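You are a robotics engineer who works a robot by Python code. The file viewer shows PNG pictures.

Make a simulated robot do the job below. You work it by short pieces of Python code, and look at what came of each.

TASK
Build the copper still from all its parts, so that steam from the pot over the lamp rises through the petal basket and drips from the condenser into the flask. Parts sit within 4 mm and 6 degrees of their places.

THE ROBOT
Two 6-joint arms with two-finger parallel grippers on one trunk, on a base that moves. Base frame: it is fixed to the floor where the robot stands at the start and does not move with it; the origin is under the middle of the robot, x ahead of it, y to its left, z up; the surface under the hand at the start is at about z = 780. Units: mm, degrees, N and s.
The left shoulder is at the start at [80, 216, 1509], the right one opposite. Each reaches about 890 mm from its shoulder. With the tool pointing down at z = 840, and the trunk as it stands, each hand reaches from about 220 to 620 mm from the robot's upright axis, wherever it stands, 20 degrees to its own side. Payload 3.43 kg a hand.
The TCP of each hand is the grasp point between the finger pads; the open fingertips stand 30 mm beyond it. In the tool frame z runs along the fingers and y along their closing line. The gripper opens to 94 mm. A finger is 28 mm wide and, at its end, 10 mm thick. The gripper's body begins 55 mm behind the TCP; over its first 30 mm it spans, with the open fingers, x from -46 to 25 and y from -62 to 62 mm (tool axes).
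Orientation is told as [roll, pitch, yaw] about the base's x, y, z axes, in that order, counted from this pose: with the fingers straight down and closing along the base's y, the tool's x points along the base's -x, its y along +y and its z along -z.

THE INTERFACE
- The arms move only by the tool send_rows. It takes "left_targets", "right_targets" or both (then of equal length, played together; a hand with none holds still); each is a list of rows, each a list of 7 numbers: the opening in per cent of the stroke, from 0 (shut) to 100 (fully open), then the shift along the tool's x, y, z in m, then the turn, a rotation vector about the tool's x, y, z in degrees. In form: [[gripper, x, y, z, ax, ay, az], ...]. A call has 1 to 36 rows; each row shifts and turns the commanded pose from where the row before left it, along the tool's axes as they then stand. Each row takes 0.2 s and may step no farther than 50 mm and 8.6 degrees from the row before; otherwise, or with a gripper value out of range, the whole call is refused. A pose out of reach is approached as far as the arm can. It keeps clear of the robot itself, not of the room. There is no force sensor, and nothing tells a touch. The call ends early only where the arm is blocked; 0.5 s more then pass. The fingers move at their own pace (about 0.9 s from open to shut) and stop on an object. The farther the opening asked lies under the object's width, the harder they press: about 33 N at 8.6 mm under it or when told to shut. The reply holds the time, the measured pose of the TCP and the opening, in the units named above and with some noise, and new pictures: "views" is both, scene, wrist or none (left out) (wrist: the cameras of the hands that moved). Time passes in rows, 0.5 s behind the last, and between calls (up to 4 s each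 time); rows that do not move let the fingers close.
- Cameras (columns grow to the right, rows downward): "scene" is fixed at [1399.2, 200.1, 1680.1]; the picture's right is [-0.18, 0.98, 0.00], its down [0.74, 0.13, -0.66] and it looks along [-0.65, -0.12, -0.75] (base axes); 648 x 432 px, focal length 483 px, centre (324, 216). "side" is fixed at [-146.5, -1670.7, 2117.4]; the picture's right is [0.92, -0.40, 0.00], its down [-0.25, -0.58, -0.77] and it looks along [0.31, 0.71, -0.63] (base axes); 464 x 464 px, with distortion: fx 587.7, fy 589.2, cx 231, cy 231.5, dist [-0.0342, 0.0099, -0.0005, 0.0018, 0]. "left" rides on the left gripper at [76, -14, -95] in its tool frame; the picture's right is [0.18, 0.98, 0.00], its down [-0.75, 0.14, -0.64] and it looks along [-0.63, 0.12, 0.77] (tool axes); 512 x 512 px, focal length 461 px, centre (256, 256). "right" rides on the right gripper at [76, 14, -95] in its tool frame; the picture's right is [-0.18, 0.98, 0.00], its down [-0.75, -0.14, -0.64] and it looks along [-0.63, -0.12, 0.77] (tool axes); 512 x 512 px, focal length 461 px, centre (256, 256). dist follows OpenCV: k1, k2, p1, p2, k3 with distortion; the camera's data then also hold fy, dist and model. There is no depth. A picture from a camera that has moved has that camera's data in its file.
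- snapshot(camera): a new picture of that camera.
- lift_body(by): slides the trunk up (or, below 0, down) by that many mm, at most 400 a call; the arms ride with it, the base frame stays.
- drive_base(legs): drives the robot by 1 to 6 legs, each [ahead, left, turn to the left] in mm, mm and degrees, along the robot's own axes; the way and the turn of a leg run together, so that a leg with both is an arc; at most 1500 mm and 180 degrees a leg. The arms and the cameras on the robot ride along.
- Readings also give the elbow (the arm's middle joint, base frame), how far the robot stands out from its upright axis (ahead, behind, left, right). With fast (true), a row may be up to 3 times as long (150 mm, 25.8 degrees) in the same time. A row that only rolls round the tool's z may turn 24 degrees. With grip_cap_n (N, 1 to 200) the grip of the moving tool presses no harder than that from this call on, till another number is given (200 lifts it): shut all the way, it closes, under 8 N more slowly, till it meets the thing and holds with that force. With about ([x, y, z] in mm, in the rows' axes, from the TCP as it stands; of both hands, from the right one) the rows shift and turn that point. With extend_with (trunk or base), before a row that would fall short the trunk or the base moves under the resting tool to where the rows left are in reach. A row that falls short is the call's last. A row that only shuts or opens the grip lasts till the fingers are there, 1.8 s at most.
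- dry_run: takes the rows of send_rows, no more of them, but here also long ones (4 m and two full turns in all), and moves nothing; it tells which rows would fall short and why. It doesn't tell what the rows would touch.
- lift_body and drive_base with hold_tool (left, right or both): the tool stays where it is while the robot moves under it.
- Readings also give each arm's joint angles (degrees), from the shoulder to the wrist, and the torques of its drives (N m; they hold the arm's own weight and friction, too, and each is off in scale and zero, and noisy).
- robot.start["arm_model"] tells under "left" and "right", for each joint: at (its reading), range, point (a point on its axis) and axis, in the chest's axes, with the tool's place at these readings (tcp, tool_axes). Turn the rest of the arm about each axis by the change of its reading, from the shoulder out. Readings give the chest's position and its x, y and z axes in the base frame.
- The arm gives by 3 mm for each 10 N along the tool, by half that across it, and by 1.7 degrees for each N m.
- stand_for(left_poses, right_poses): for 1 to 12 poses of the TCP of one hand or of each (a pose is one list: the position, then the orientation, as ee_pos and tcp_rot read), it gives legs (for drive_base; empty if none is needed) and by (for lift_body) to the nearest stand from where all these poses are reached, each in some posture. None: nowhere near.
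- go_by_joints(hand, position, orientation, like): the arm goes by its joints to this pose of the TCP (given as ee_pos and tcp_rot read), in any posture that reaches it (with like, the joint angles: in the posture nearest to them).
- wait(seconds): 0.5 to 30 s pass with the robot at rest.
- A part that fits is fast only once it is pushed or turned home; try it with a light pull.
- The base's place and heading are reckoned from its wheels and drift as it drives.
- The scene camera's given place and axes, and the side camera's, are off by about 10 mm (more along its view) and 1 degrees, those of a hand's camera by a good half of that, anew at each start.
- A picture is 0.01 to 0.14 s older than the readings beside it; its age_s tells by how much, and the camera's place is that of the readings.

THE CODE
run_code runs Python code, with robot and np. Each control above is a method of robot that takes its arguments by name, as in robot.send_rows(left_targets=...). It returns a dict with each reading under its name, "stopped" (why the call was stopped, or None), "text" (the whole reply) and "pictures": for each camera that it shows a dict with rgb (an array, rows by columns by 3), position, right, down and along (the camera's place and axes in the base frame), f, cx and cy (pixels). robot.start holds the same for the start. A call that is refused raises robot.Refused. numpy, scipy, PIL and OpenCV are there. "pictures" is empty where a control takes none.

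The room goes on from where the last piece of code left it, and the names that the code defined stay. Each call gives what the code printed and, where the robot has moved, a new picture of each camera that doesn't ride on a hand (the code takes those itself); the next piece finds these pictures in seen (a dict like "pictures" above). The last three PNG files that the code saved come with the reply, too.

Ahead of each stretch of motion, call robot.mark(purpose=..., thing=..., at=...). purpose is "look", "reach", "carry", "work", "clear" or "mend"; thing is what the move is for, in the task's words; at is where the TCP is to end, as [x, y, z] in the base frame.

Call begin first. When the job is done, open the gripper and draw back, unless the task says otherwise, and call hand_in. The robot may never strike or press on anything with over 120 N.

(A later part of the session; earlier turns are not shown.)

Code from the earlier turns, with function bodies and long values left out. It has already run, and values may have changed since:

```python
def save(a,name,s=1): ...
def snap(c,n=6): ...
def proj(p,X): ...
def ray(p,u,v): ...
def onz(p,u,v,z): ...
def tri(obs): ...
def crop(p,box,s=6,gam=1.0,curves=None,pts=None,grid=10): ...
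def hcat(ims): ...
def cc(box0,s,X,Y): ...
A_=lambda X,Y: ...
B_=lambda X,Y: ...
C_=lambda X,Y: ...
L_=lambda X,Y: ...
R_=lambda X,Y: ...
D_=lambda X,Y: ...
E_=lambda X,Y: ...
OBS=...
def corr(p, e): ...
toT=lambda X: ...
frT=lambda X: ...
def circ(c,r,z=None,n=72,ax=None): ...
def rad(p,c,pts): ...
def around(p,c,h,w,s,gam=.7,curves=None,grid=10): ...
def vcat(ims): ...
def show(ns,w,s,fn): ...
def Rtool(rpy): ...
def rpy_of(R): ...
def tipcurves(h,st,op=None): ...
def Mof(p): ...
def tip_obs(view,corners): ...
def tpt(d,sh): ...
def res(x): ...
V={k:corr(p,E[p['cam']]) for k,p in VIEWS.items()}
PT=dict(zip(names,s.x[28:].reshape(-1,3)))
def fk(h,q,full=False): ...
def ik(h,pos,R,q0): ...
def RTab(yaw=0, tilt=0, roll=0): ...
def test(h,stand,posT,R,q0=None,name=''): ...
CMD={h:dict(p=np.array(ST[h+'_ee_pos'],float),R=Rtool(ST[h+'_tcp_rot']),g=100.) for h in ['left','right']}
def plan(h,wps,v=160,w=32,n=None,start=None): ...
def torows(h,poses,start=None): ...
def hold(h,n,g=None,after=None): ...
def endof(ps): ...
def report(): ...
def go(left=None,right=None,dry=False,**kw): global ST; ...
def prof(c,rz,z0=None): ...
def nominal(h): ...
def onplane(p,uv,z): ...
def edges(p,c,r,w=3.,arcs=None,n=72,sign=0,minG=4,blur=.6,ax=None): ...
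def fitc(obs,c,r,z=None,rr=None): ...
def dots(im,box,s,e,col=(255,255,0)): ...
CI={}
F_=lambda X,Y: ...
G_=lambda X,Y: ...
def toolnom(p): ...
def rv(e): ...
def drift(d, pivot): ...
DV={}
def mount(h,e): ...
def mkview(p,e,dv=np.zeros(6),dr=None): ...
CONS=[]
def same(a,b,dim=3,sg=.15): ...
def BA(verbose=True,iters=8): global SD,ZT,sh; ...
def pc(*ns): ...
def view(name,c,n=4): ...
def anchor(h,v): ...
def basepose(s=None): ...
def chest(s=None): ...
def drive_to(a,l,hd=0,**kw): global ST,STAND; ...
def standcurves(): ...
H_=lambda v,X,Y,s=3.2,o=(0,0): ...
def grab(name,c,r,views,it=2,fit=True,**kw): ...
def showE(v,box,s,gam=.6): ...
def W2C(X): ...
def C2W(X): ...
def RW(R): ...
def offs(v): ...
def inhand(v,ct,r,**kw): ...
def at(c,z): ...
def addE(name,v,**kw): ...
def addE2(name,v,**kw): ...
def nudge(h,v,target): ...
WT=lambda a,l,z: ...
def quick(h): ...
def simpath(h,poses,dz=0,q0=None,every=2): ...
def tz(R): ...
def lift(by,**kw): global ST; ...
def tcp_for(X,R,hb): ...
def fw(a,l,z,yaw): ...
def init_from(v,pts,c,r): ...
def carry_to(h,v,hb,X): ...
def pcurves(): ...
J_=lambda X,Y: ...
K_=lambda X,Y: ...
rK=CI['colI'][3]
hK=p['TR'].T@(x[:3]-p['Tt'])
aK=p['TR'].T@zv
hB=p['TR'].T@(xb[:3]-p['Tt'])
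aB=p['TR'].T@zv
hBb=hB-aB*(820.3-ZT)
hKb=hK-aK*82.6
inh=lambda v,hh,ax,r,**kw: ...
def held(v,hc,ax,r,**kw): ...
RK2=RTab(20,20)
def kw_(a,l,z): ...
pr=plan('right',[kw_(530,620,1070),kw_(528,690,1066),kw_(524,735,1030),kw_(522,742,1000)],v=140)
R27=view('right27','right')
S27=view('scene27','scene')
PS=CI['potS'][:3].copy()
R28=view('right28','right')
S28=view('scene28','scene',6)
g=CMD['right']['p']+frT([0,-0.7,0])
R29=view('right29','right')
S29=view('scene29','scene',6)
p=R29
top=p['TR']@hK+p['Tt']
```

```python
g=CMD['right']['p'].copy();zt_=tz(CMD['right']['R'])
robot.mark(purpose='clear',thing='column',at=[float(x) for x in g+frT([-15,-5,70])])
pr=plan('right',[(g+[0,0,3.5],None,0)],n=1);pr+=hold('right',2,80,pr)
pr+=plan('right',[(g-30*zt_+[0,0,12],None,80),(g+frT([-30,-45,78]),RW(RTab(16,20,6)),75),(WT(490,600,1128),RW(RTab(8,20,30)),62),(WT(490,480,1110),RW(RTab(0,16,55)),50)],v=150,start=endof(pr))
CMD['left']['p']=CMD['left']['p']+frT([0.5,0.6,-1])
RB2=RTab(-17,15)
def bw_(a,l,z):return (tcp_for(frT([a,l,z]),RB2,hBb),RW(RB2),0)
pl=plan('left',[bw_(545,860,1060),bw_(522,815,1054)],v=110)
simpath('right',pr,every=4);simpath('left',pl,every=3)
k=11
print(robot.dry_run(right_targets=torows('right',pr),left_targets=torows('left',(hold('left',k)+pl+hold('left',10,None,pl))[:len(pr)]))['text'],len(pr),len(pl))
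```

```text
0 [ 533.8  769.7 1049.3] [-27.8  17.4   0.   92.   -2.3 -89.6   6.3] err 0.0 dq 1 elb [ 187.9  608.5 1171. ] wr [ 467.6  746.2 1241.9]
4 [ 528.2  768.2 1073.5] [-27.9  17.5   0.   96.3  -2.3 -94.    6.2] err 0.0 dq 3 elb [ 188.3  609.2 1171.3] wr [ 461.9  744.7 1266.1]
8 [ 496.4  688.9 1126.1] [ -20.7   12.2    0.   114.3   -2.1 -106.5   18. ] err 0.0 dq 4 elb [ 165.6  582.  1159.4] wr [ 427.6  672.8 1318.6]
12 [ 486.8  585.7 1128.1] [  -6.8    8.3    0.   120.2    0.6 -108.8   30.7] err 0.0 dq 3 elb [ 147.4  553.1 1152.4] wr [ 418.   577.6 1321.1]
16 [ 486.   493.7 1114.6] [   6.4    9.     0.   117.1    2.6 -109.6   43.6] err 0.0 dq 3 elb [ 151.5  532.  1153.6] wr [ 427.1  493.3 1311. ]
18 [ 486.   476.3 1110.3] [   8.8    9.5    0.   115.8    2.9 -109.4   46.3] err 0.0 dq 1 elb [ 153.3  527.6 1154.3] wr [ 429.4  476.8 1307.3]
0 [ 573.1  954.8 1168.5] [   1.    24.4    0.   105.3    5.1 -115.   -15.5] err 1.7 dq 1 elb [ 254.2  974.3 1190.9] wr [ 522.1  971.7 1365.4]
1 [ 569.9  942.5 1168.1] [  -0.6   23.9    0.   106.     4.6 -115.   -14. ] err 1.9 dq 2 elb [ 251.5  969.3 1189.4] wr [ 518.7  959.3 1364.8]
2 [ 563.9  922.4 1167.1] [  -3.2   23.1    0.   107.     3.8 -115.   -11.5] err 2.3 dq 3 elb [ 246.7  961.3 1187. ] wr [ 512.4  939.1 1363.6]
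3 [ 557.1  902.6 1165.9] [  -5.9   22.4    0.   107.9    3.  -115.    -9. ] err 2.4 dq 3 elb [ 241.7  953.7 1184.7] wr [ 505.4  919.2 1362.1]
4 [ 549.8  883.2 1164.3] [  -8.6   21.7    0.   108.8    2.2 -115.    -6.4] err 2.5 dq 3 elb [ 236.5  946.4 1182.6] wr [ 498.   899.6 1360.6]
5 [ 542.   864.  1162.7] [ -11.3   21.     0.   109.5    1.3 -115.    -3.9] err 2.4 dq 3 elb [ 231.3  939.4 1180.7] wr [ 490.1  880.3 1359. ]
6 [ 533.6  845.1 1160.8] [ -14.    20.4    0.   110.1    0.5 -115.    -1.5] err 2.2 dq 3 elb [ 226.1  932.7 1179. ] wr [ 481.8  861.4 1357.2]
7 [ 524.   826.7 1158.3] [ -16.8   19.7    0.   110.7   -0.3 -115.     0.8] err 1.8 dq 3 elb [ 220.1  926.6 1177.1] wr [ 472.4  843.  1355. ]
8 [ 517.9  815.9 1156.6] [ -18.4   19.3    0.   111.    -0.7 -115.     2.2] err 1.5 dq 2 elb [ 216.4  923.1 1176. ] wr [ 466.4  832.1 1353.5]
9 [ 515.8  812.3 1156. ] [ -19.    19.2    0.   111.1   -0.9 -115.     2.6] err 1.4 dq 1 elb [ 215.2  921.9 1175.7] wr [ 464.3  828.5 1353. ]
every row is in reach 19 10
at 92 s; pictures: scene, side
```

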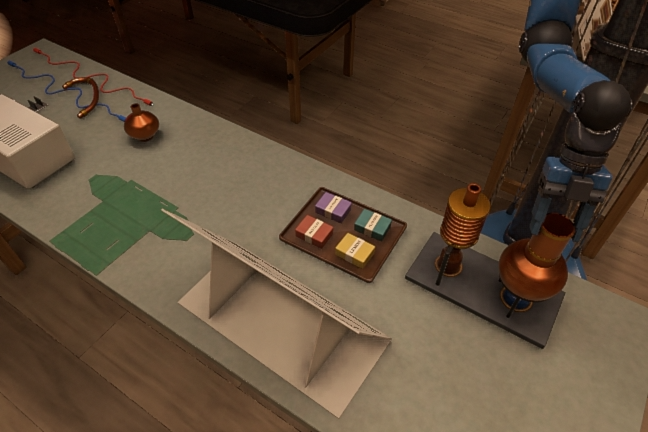

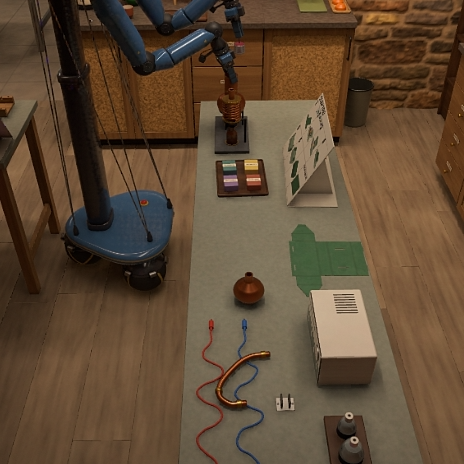

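```python
pl=hold('left',10)+plan('left',[bw_(552,880,1054),bw_(532,818,1050)],v=110)
simpath('left',pl[10:],every=4)
robot.mark(purpose='carry',thing='petal basket into the column (right hand lets go of the column and clears)',at=[float(x) for x in bw_(539.2,778.3,974)[0]])
go(pl,pr)
L30=view('left30','left');S30=view('scene30','scene',6);D30=view('side30','side',4)
KS=np.r_[PS[:2],1042]
crop(L30,(60,0,460,260),4,.6,curves=[circ(KS,25.8),circ(KS,29.3)],grid=20).save('a.png')
crop(S30,(450,150,630,310),6,.6,curves=[circ(KS,25.8)]).save('b.png')
p=L30;print(toT(p['TR']@hBb+p['Tt']),offs('left30'))
```

```text
0 [ 572.6  954.6 1167.8] [   1.    24.3    0.   105.4    5.1 -115.   -15.4] err 1.4 dq 1 elb [ 253.6  974.2 1190.6] wr [ 521.7  971.4 1364.9]
1 [ 568.1  941.6 1165.2] [  -0.7   23.6    0.   106.1    4.5 -115.   -13.8] err 0.9 dq 2 elb [ 249.6  969.  1188.4] wr [ 517.4  958.3 1362.7]
4 [ 546.1  876.6 1156. ] [  -9.6   21.     0.   108.6    1.8 -114.6   -5.3] err 0.0 dq 3 elb [ 231.9  944.3 1180.5] wr [ 495.4  892.5 1354. ]
8 [ 525.8  815.2 1152. ] [ -18.1   20.2    0.   108.9   -0.6 -114.1    2. ] err 0.0 dq 1 elb [ 221.2  922.1 1178.3] wr [ 475.1  831.1 1350.1]
left T [ 524.8  813.9 1153.8] meas-cmd [-1.  -1.3  1.8] rot [ 0.  -0.3 -0.1] open 14.5 q [-18.4, 19.8, 0.0, 109.5, -0.8, -114.0, 2.0]
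right T [ 483.8  479.4 1109.5] meas-cmd [-2.2  3.1 -0.8] rot [-0.1  0.4  0.1] open 47.5 q [8.3, 9.3, 0.0, 116.1, 2.4, -109.9, 46.6]
t 97.0 base [283.2, 708.9, -24.2] chest [283.1, 707.3, 1507.1] stopped None
[ 530.9  816.7 1051. ] (array([-1.6, -1.4,  1. ]), array([ 0.1, -0.3, -0.1]))
at 97 s; pictures: scene, side, a.png, b.png
```

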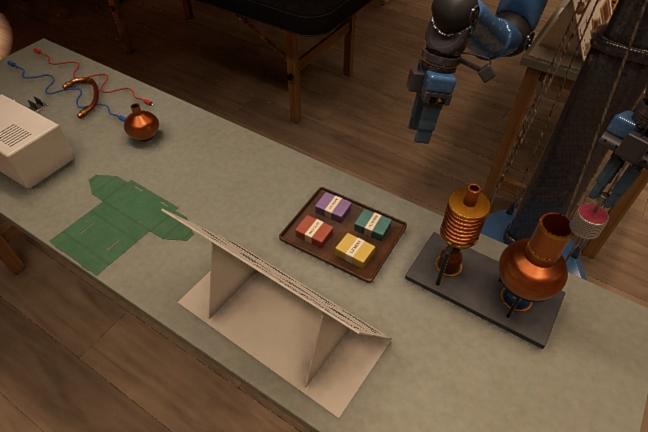

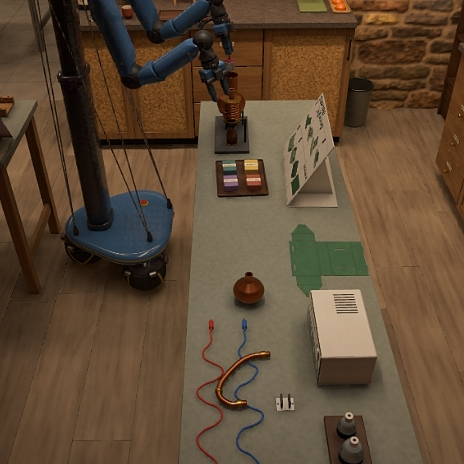

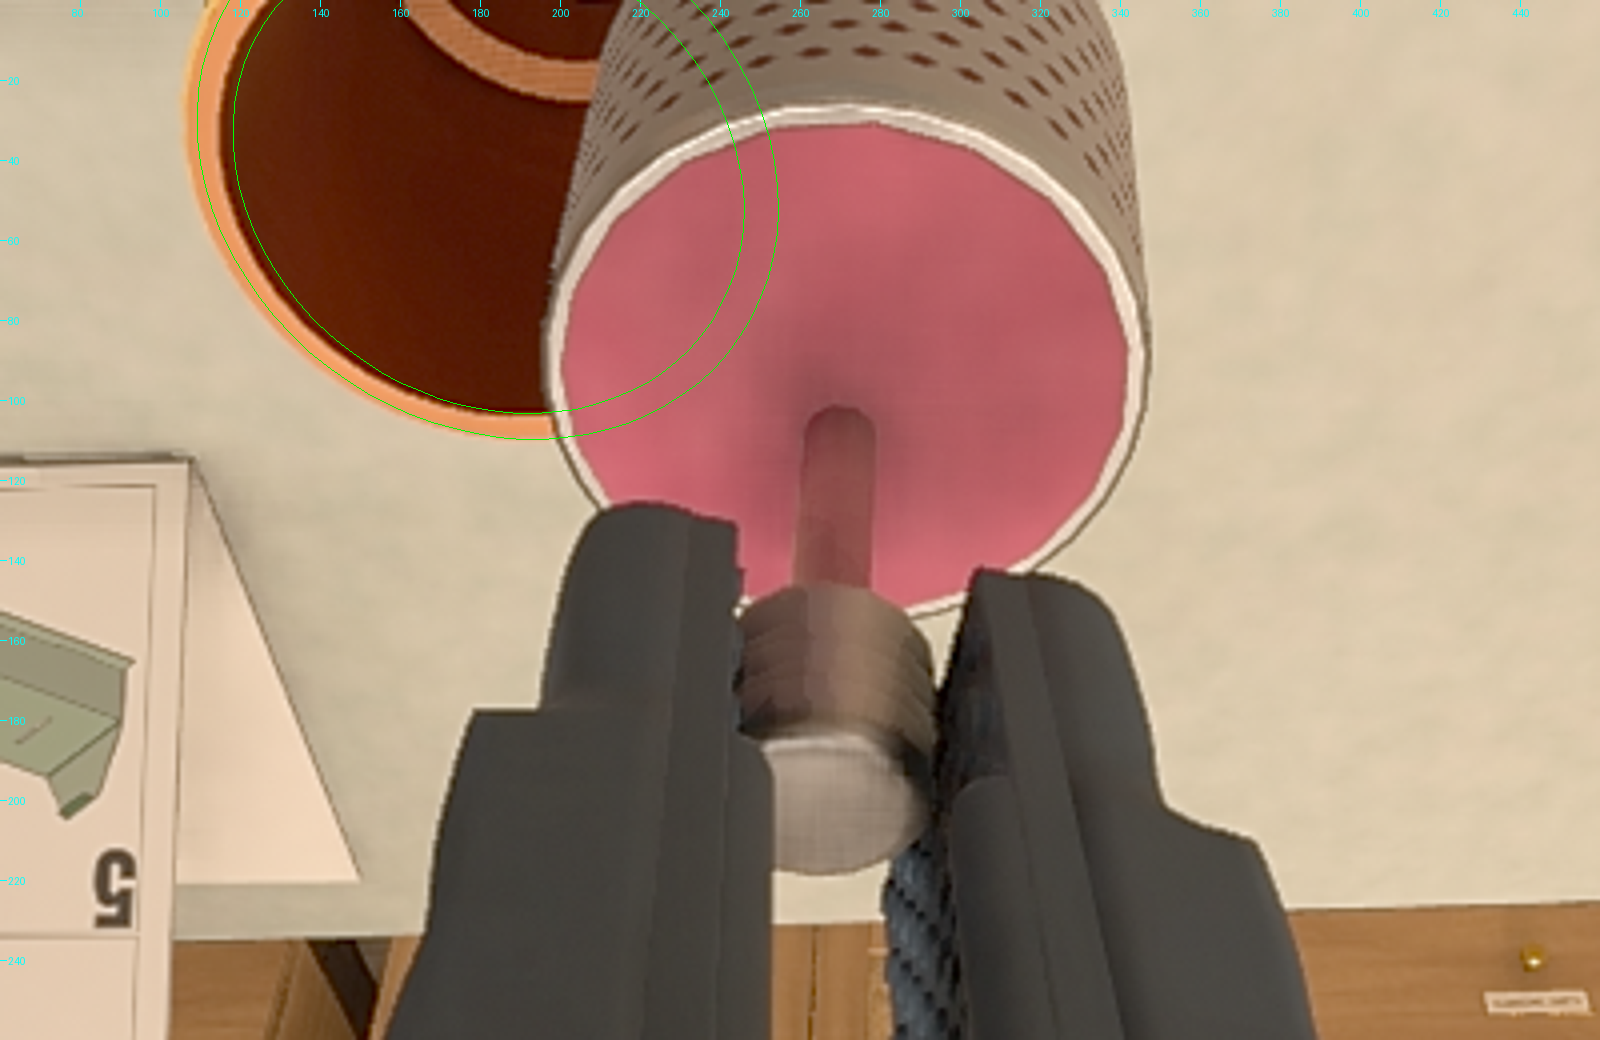

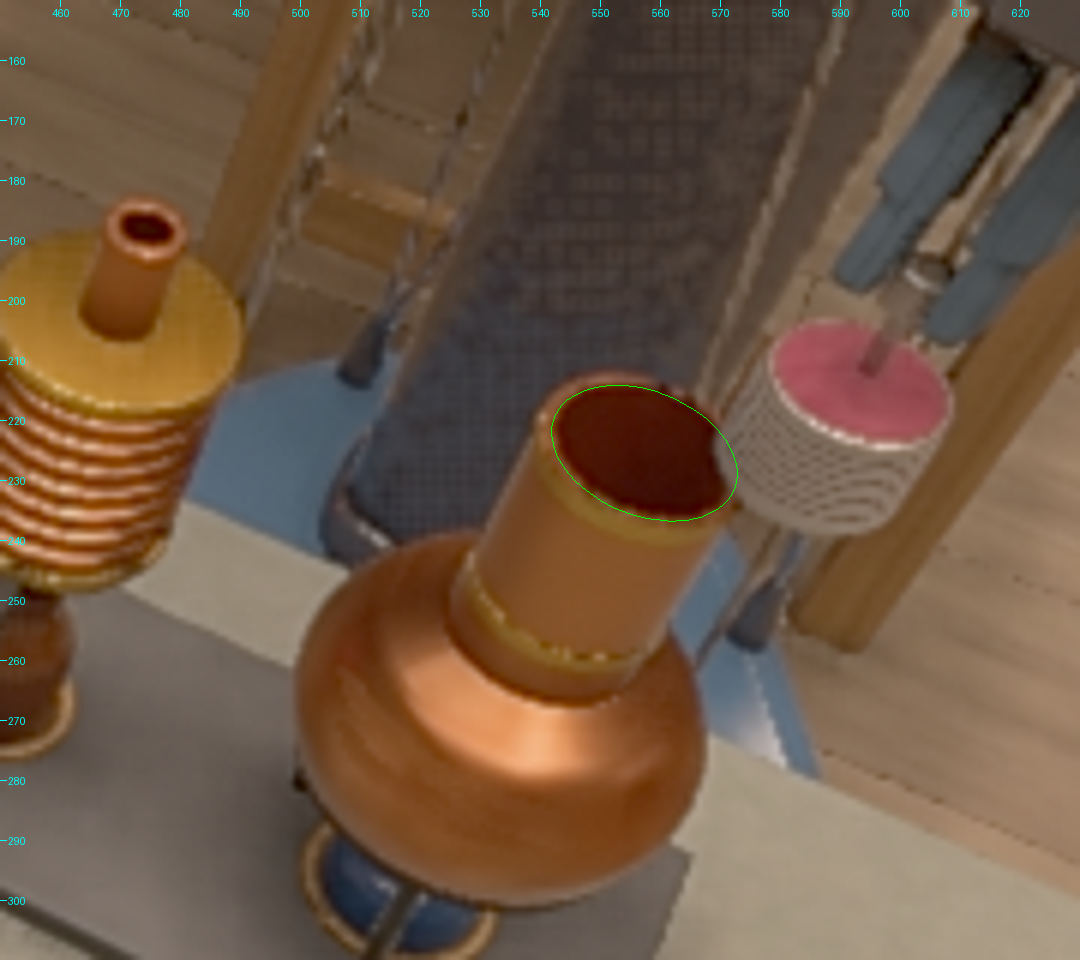

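```python
OBS['cardF'].append(H_('left30',193,459,4,(60,0)));OBS['cardB'].append(H_('left30',361,881,4,(60,0)))
grab('colS',KS,25.8,{'left30':dict(sign=1,w=5,arcs=[(78,215)]),'scene30':dict(sign=1,w=2,arcs=[(40,310)])},rr=25.8)
CONS.append(([('C','colS')],lambda A:[(A[3]-25.8)/.1]))
BA(False);pc('colS','potS');KS=CI['colS'][:3].copy();p=V['left30'];print(DV['left30'],offs('left30'),toT(p['TR']@hBb+p['Tt']),toT(p['TR']@aB)*57.3)
held('left30',hB,aB,23.7,sign=-1,w=3,arcs=[(235,350)])
for z in np.arange(970,1000,3.):
    e=onplane(p,np.array([[60+410/4,3/4],[60+490/4,78/4],[60+590/4,101/4]]),z);print(z,np.linalg.norm(e[:,:2]-KS[:2],axis=1))
```

```text
colS [ 538.7  777.3 1043.1] r 25.80 res 0.34 {'left30': 26, 'scene30': 51}
colS [ 539.6  778.8 1043.5] r 25.78 sd [1.1 0.8 0.8 0.1]
potS [539.6 778.5 972.2] r 25.77 sd [1.1 0.8 0.8 0.1]
[ 0.6  0.3 -0.2  0.  -0.   0. ] (array([-1.2, -0.9,  0.8]), array([ 0.1, -0.3, -0.1])) [ 532.1  817.9 1050.7] [-0.2 -0.1 57.3]
left30 in hand [11.5  0.2 61.6] was [11.4  0.3 61.8] res 0.17 22
970.0 [27.7 29.2 29.1]
973.0 [26.2 27.6 27.5]
976.0 [24.8 25.9 25.9]
979.0 [23.4 24.2 24.3]
982.0 [22.  22.5 22.8]
985.0 [20.6 20.8 21.2]
988.0 [19.3 19.1 19.7]
991.0 [18.1 17.4 18.2]
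994.0 [16.9 15.7 16.8]
997.0 [15.8 14.  15.4]
at 97 s; pictures: none, as the robot has not moved
```

```python
g=carry_to('left','left30',hBb,KS+[0,0,5])
go(left=plan('left',[(g,None,0)],v=50));quick('left')
L31=view('left31','left');S31=view('scene31','scene',6)
p=L31;print(toT(p['TR']@hBb+p['Tt']));rim=p['TR']@hB+p['Tt'];print(toT(rim))
grab(None,KS,29.0,{'left31':dict(w=5,arcs=[(160,200),(330,380)])},z=KS[2],rr=29.0)
grab(None,rim,23.7,{'scene31':dict(w=2,arcs=[(10,170)])},z=rim[2])
hcat([crop(L31,(150,0,390,180),4,.6,curves=[circ(KS,25.8),circ(KS,29.3)],grid=20),crop(S31,(525,160,615,270),8,.6,curves=[circ(KS,24.3,KS[2]+5),circ(KS,23.7,KS[2]+44)])]).save('a.png')
```

```text
left T [ 531.8  776.2 1149.9] meas-cmd [-1.2  0.2  0.1] rot [ 0.  -0.3 -0.1] open 14.5 q [-22.7, 22.4, 0.0, 104.6, -2.0, -111.8, 5.8]
right T [ 483.5  479.1 1110. ] meas-cmd [-2.5  2.8 -0.3] rot [-0.4  0.4  0.1] open 47.5 q [8.3, 9.3, 0.0, 116.2, 2.3, -109.9, 46.5]
t 98.6 base [283.2, 708.9, -24.2] chest [283.0, 707.4, 1507.1] stopped None
left lag [-1.9 -0.4 -0.4] true [ 533.6  780.3 1149.1] tq [-0.64, 15.75, -0.53, 6.48, -0.26, 0.28, 0.41]
[ 538.8  779.1 1047.4]
[ 538.7  779.1 1086.5]
None [ 538.   778.2 1043.5] r 29.00 res 0.6 {'left31': 14}
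None [ 540.1  779.4 1086.5] r 24.61 res 0.18 {'scene31': 30}
at 99 s; pictures: scene, side, a.png
```

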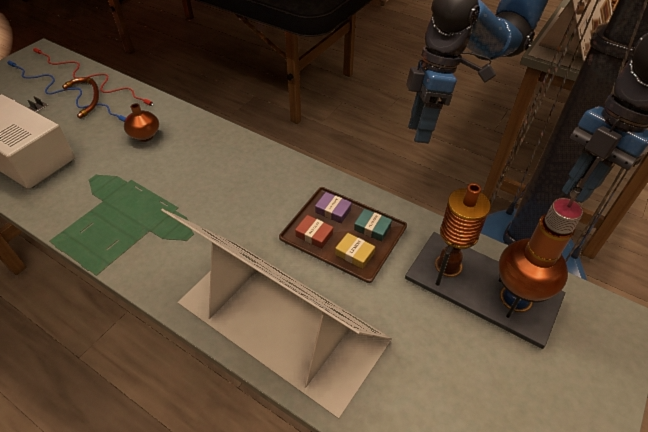

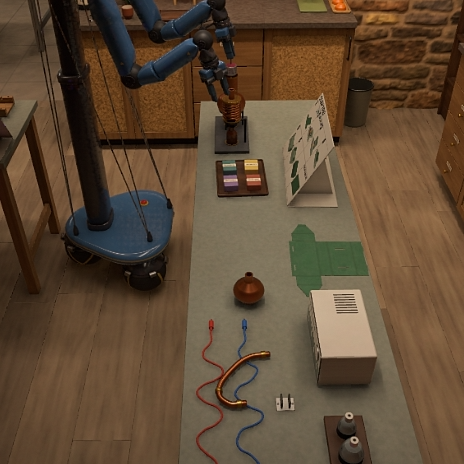

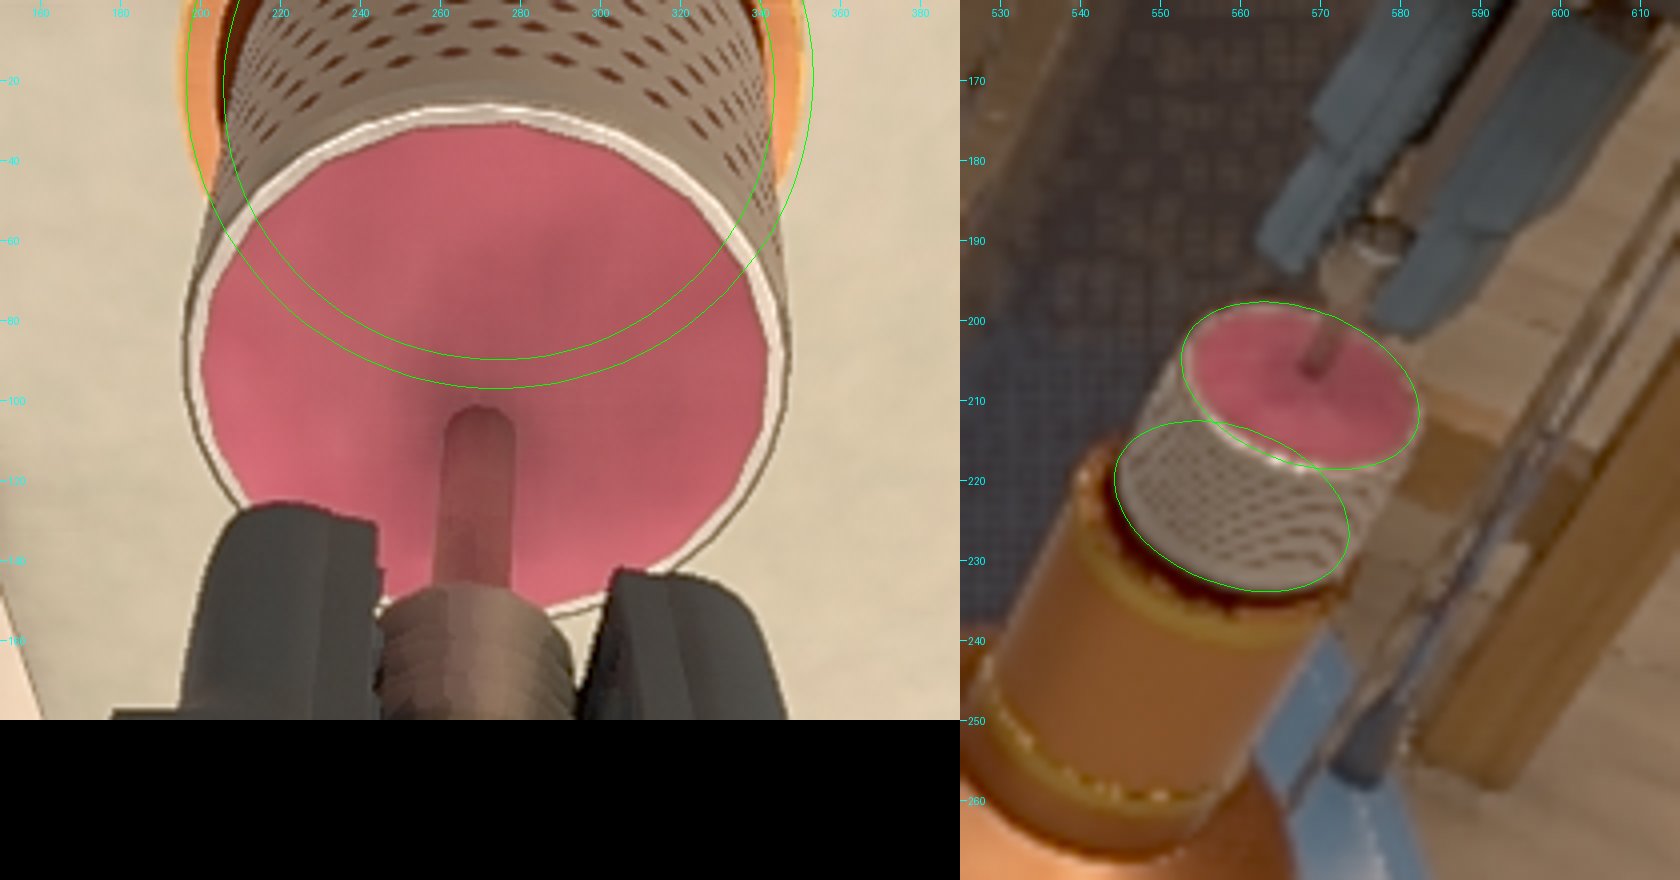

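```python
g=CMD['left']['p']+frT([-0.2,-0.6,0])
go(left=plan('left',[(g-[0,0,2],None,0),(g-[0,0,14],None,0)],v=22));lag=quick('left')
if lag[2]<2.2:
    go(left=plan('left',[(g-[0,0,66],None,0)],v=45));lag=quick('left')
L32=view('left32','left');p=L32;print(toT(p['TR']@hBb+p['Tt']))
grab(None,KS,25.8,{'left32':dict(w=5,sign=1,arcs=[(190,350)])},rr=25.8)
crop(L32,(130,0,410,260),4,.6,curves=[circ(KS,25.8),circ(KS,29.3)],grid=20).save('a.png')
```

```text
left T [ 533.6  775.5 1135.5] meas-cmd [ 0.8  0.  -0.3] rot [-0.1 -0.2 -0.1] open 14.5 q [-22.6, 21.5, 0.0, 103.2, -1.9, -109.6, 5.8]
right T [ 483.5  479.  1110. ] meas-cmd [-2.6  2.7 -0.3] rot [-0.4  0.4  0.1] open 47.5 q [8.3, 9.3, 0.0, 116.2, 2.3, -109.9, 46.5]
t 99.9 base [283.2, 708.9, -24.2] chest [282.9, 707.3, 1507.1] stopped None
left lag [ 0.2 -0.9 -0.5] true [ 535.5  779.3 1134.9] tq [0.51, 15.88, -0.73, 6.87, -0.21, 0.36, 0.33]
left T [ 533.3  775.9 1083.5] meas-cmd [ 0.5  0.4 -0.3] rot [ 0.  -0.2 -0. ] open 14.5 q [-22.6, 18.2, 0.0, 98.0, -1.9, -101.1, 6.1]
right T [ 483.5  479.  1110. ] meas-cmd [-2.6  2.7 -0.3] rot [-0.4  0.4  0.1] open 47.5 q [8.3, 9.3, 0.0, 116.2, 2.3, -109.9, 46.5]
t 101.8 base [283.2, 708.9, -24.2] chest [282.9, 707.3, 1507.1] stopped None
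left lag [ 0.4 -0.7 -1. ] true [ 535.8  779.5 1082.4] tq [-0.36, 14.68, -0.65, 7.18, -0.27, 0.34, 0.34]
[540.9 778.3 980.7]
None [ 540.   777.8 1041.9] r 25.80 res 0.1 {'left32': 30}
at 102 s; pictures: scene, side, a.png
```

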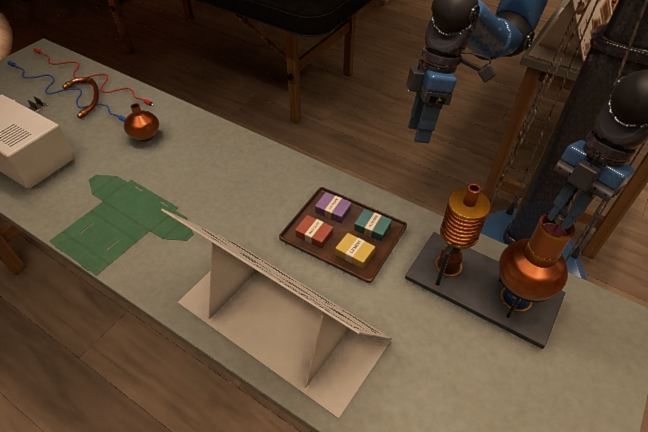

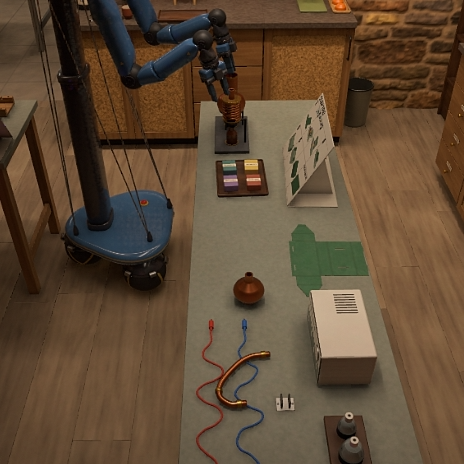

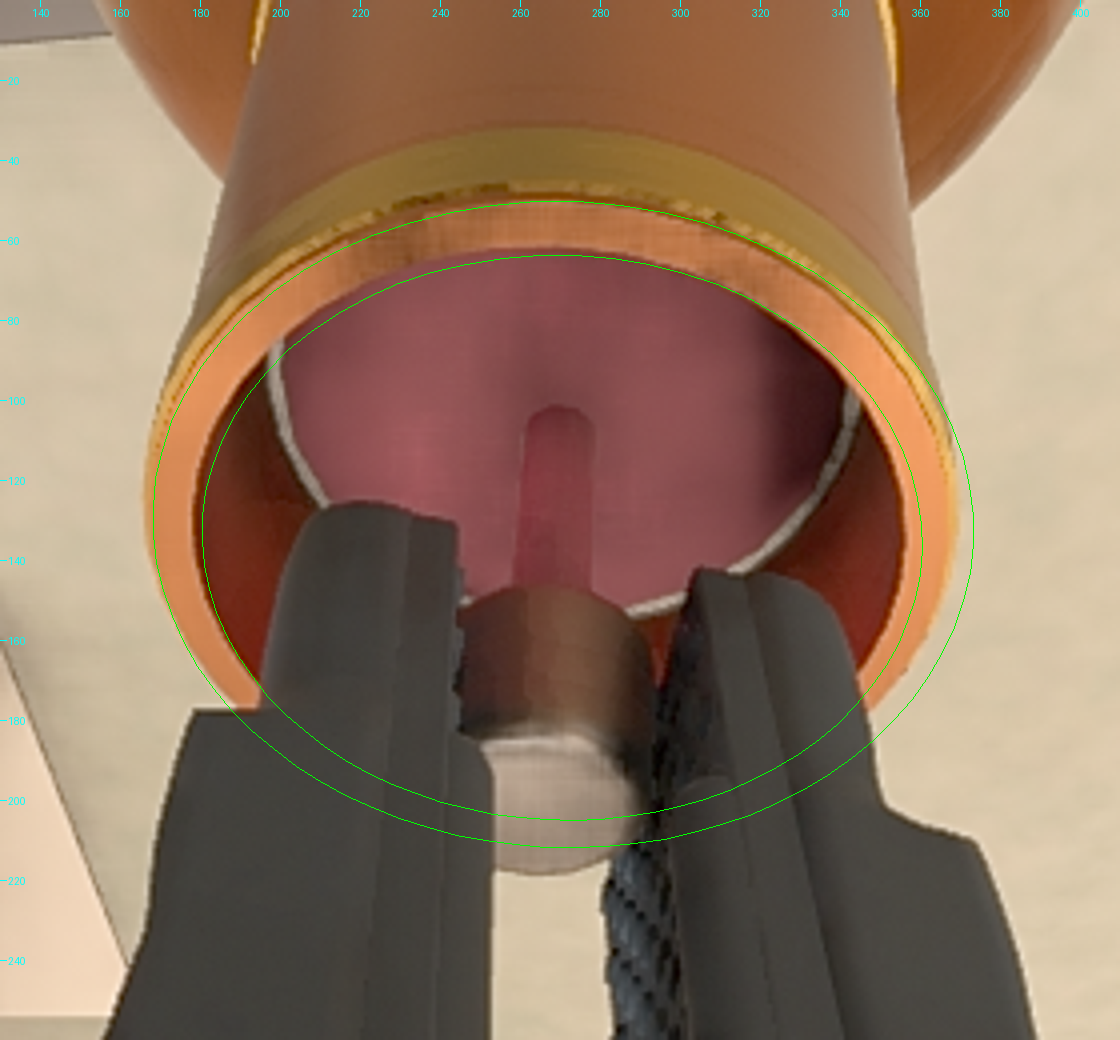

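```python
g=CMD['left']['p']+frT([-0.7,-0.4,-9])
go(left=plan('left',[(g,None,0)],n=3));lag=quick('left')
L33=view('left33','left');p=L33;print(toT(p['TR']@hBb+p['Tt']))
grab(None,KS,25.8,{'left33':dict(w=8,sign=1,arcs=[(170,370)])},rr=25.8);held('left33',hB,aB,23.2,sign=0,w=2,arcs=[(130,175),(5,60)])
crop(L33,(130,0,410,260),3,.6,grid=20).save('a.png')
```

```text
left T [ 532.3  775.8 1077.6] meas-cmd [0.2 0.7 2.8] rot [-0.3 -0.6  0. ] open 14.5 q [-22.6, 17.8, 0.0, 97.5, -1.8, -99.7, 6.2]
right T [ 484.6  480.1 1111.9] meas-cmd [-1.4  3.8  1.6] rot [-0.4  0.3  0.1] open 47.5 q [8.3, 9.3, 0.0, 116.2, 2.3, -109.9, 46.5]
t 102.7 base [283.2, 708.9, -24.2] chest [281.1, 708.3, 1505.4] stopped None
left lag [ 0.2 -0.4  3.1] true [ 534.9  779.3 1077.6] tq [-0.43, 10.37, -0.77, 5.25, -0.32, -0.22, 0.31]
[540.7 777.7 975.8]
None [ 539.4  777.8 1042.8] r 25.80 res 0.14 {'left33': 41}
left33 in hand [12.6 -0.2 58.5] was [11.4  0.3 61.8] res 0.16 15
at 103 s; pictures: scene, side, a.png
```

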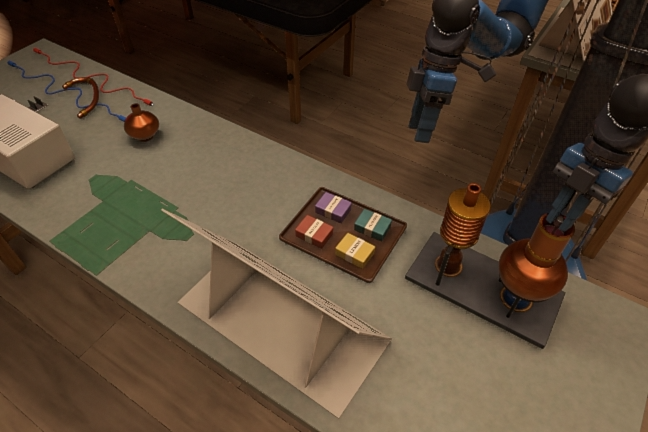

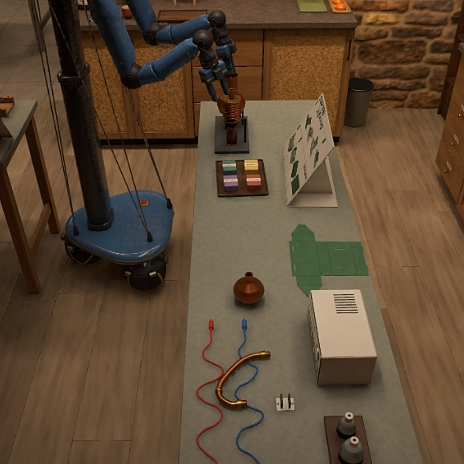

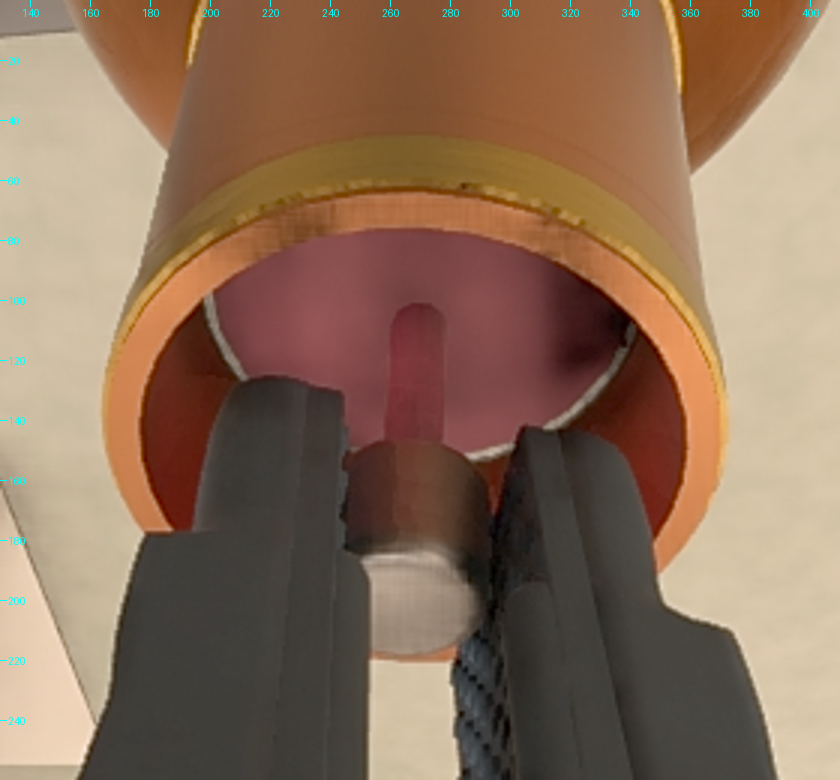

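```python
g=CMD['left']['p'].copy()
robot.mark(purpose='clear',thing='petal basket',at=[float(x) for x in g+[0,0,55]])
pl=plan('left',[(g+frT([-.6,0,3]),None,0)],n=1);pl+=hold('left',2,25,pl);pl+=plan('left',[(g+frT([-1,0,25]),None,25),(g+frT([-4,0,56]),RW(RTab(-17,19)),44)],v=100,start=endof(pl))
go(left=pl)
L34=view('left34','left');S34=view('scene34','scene',6)
addE2('colS','left34',sign=1,w=5,arcs=[(120,420)]);BA(False);pc('colS');KS=CI['colS'][:3].copy()
x=grab(None,np.r_[KS[:2],1059.3],6.5,{'left34':dict(w=5,sign=-1)},z=1059.3)
hcat([crop(V['left34'],(160,0,380,200),4,.6,curves=[circ(KS,25.8),circ(KS,6.5,1059.3)],grid=20),crop(S34,(450,160,600,310),5.4,.6)]).save('a.png')
```

```text
left T [ 528.6  773.9 1131.4] meas-cmd [ 0.5 -1.1  0.6] rot [-0.1 -0.3  0. ] open 41.3 q [-23.2, 18.4, 0.0, 106.4, -2.5, -105.5, 6.3]
right T [ 485.2  479.2 1110.7] meas-cmd [-0.8  2.9  0.4] rot [-0.3  0.4  0.1] open 47.5 q [8.3, 9.3, 0.0, 116.2, 2.3, -109.9, 46.5]
t 105.0 base [283.2, 708.9, -24.2] chest [283.6, 709.3, 1505.9] stopped None
None [ 539.8  777.4 1043.5] r 25.78 res 0.22 {'left34': 41}
colS [ 539.6  778.6 1043.5] r 25.74 sd [1.1 0.8 0.7 0.1]
None [ 541.   778.5 1059.3] r 6.59 res 0.26 {'left34': 72}
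at 105 s; pictures: scene, side, a.png
```

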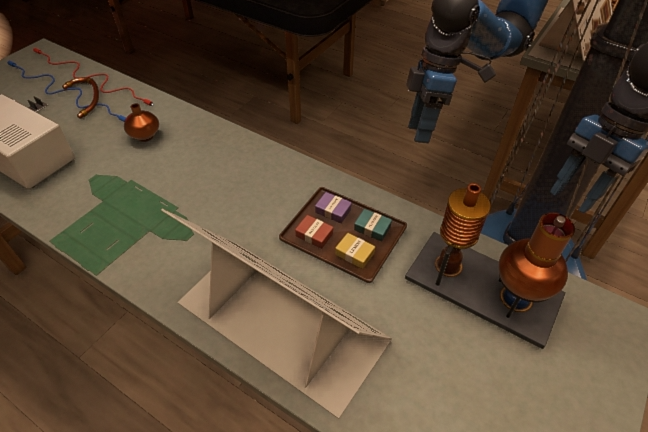

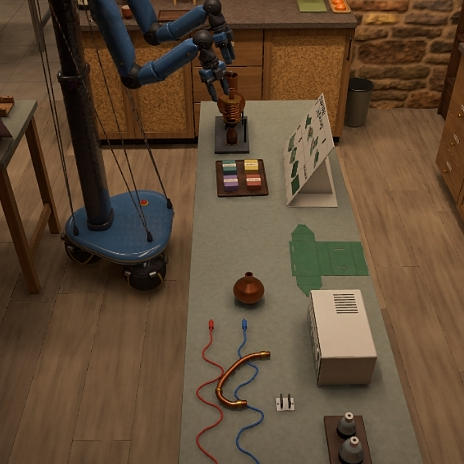

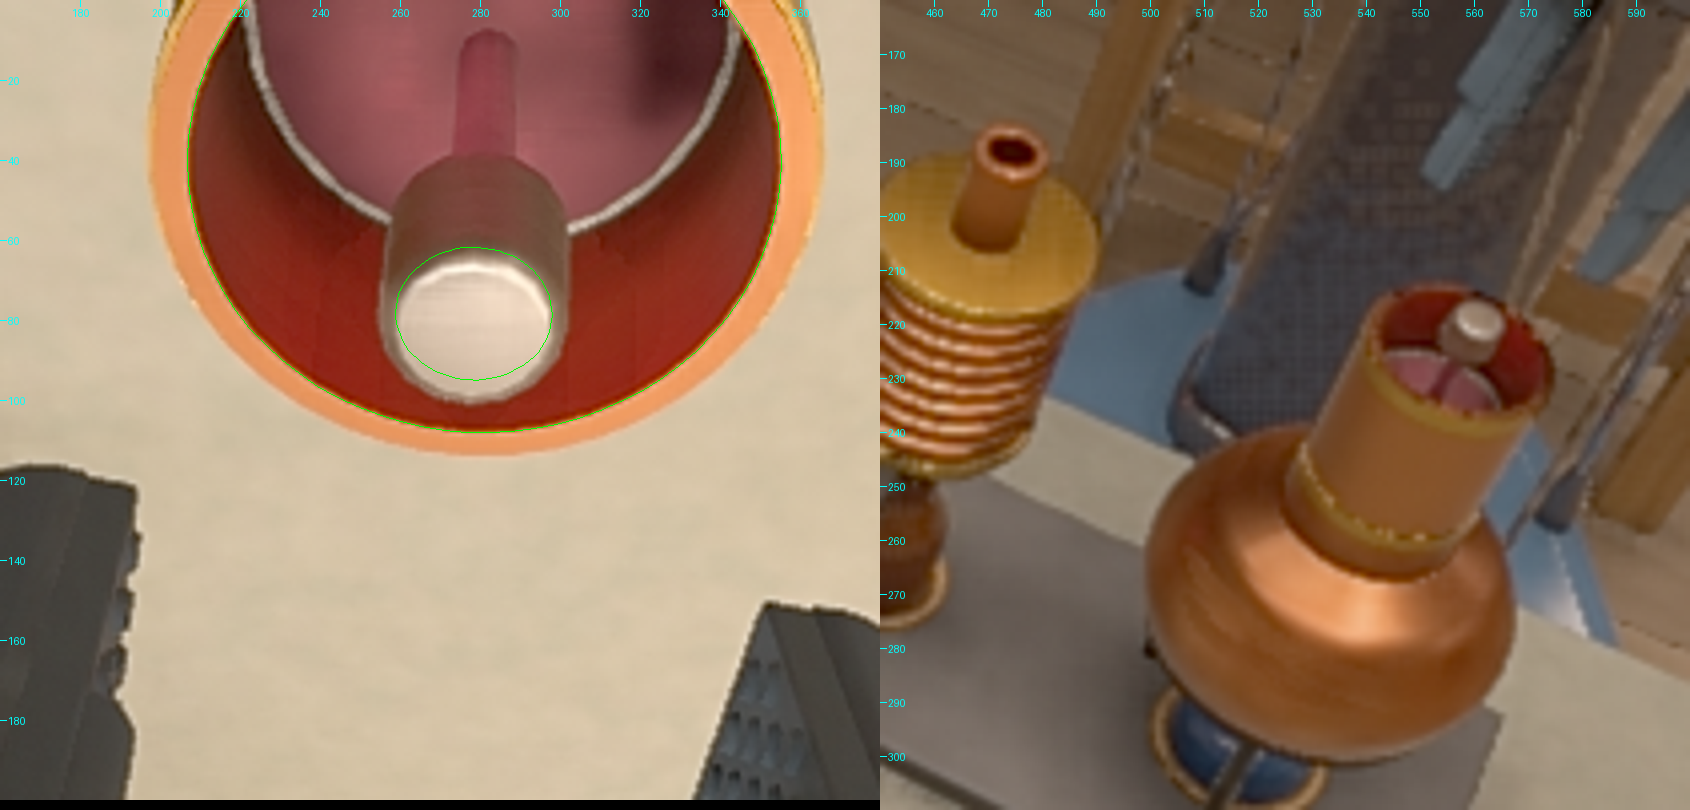

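```python
S=V['scene0'];obs=[toT(onz(S,u,v,0)) for u,v in [(295,121),(348,75),(128,50),(190,18)]];print(obs)
robot.mark(purpose='reach',thing='dome (left hand) and swan-neck pipe (right hand)',at=[float(x) for x in np.r_[CI['domeI'][:2],899]])
if max(o[0] for o in obs)<-420:
    drive_to(35,-340)
    R35=view('right35','right');L35=view('left35','left');S35=view('scene35','scene');D35=view('side35','side',8)
    pts=np.array([PT[k] for k in ['bandL','bandM','bandS','net1','net2','net7','net8']])
    crop(R35,(0,0,512,420),3,.6,pts=pts,grid=20).save('a.png');crop(L35,(0,0,512,420),3,.6,pts=pts,curves=[circ(CI['domeI'][:3],8.2)],grid=20).save('b.png')
```

```text
[array([-523.1, -592.5,    0. ]), array([-1079.3,  -582.6,     0. ]), array([ -532.2, -1953.3,     0. ]), array([-1080.9, -1917. ,     0. ])]
leg [   56.7 -1103.7     1.1]
left T [ 543.3 -342.4 1130.3] meas-cmd [ 0.1  1.  -1.7] rot [-0.1 -0.3 -0. ] open 41.3 q [-23.1, 18.4, 0.0, 106.3, -2.5, -105.6, 6.2]
right T [ 494.1 -637.3 1111.5] meas-cmd [-1.8  4.  -0.2] rot [-0.4  0.4  0.2] open 47.5 q [8.3, 9.3, 0.0, 116.2, 2.3, -109.9, 46.5]
t 111.8 base [-133.8, -319.7, -25.4] chest [-131.9, -318.4, 1507.2] stopped None
T [   1.8 -344.6 1507.2] hd -2.6170339067042376
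at 112 s; pictures: scene, side, a.png, b.png
```

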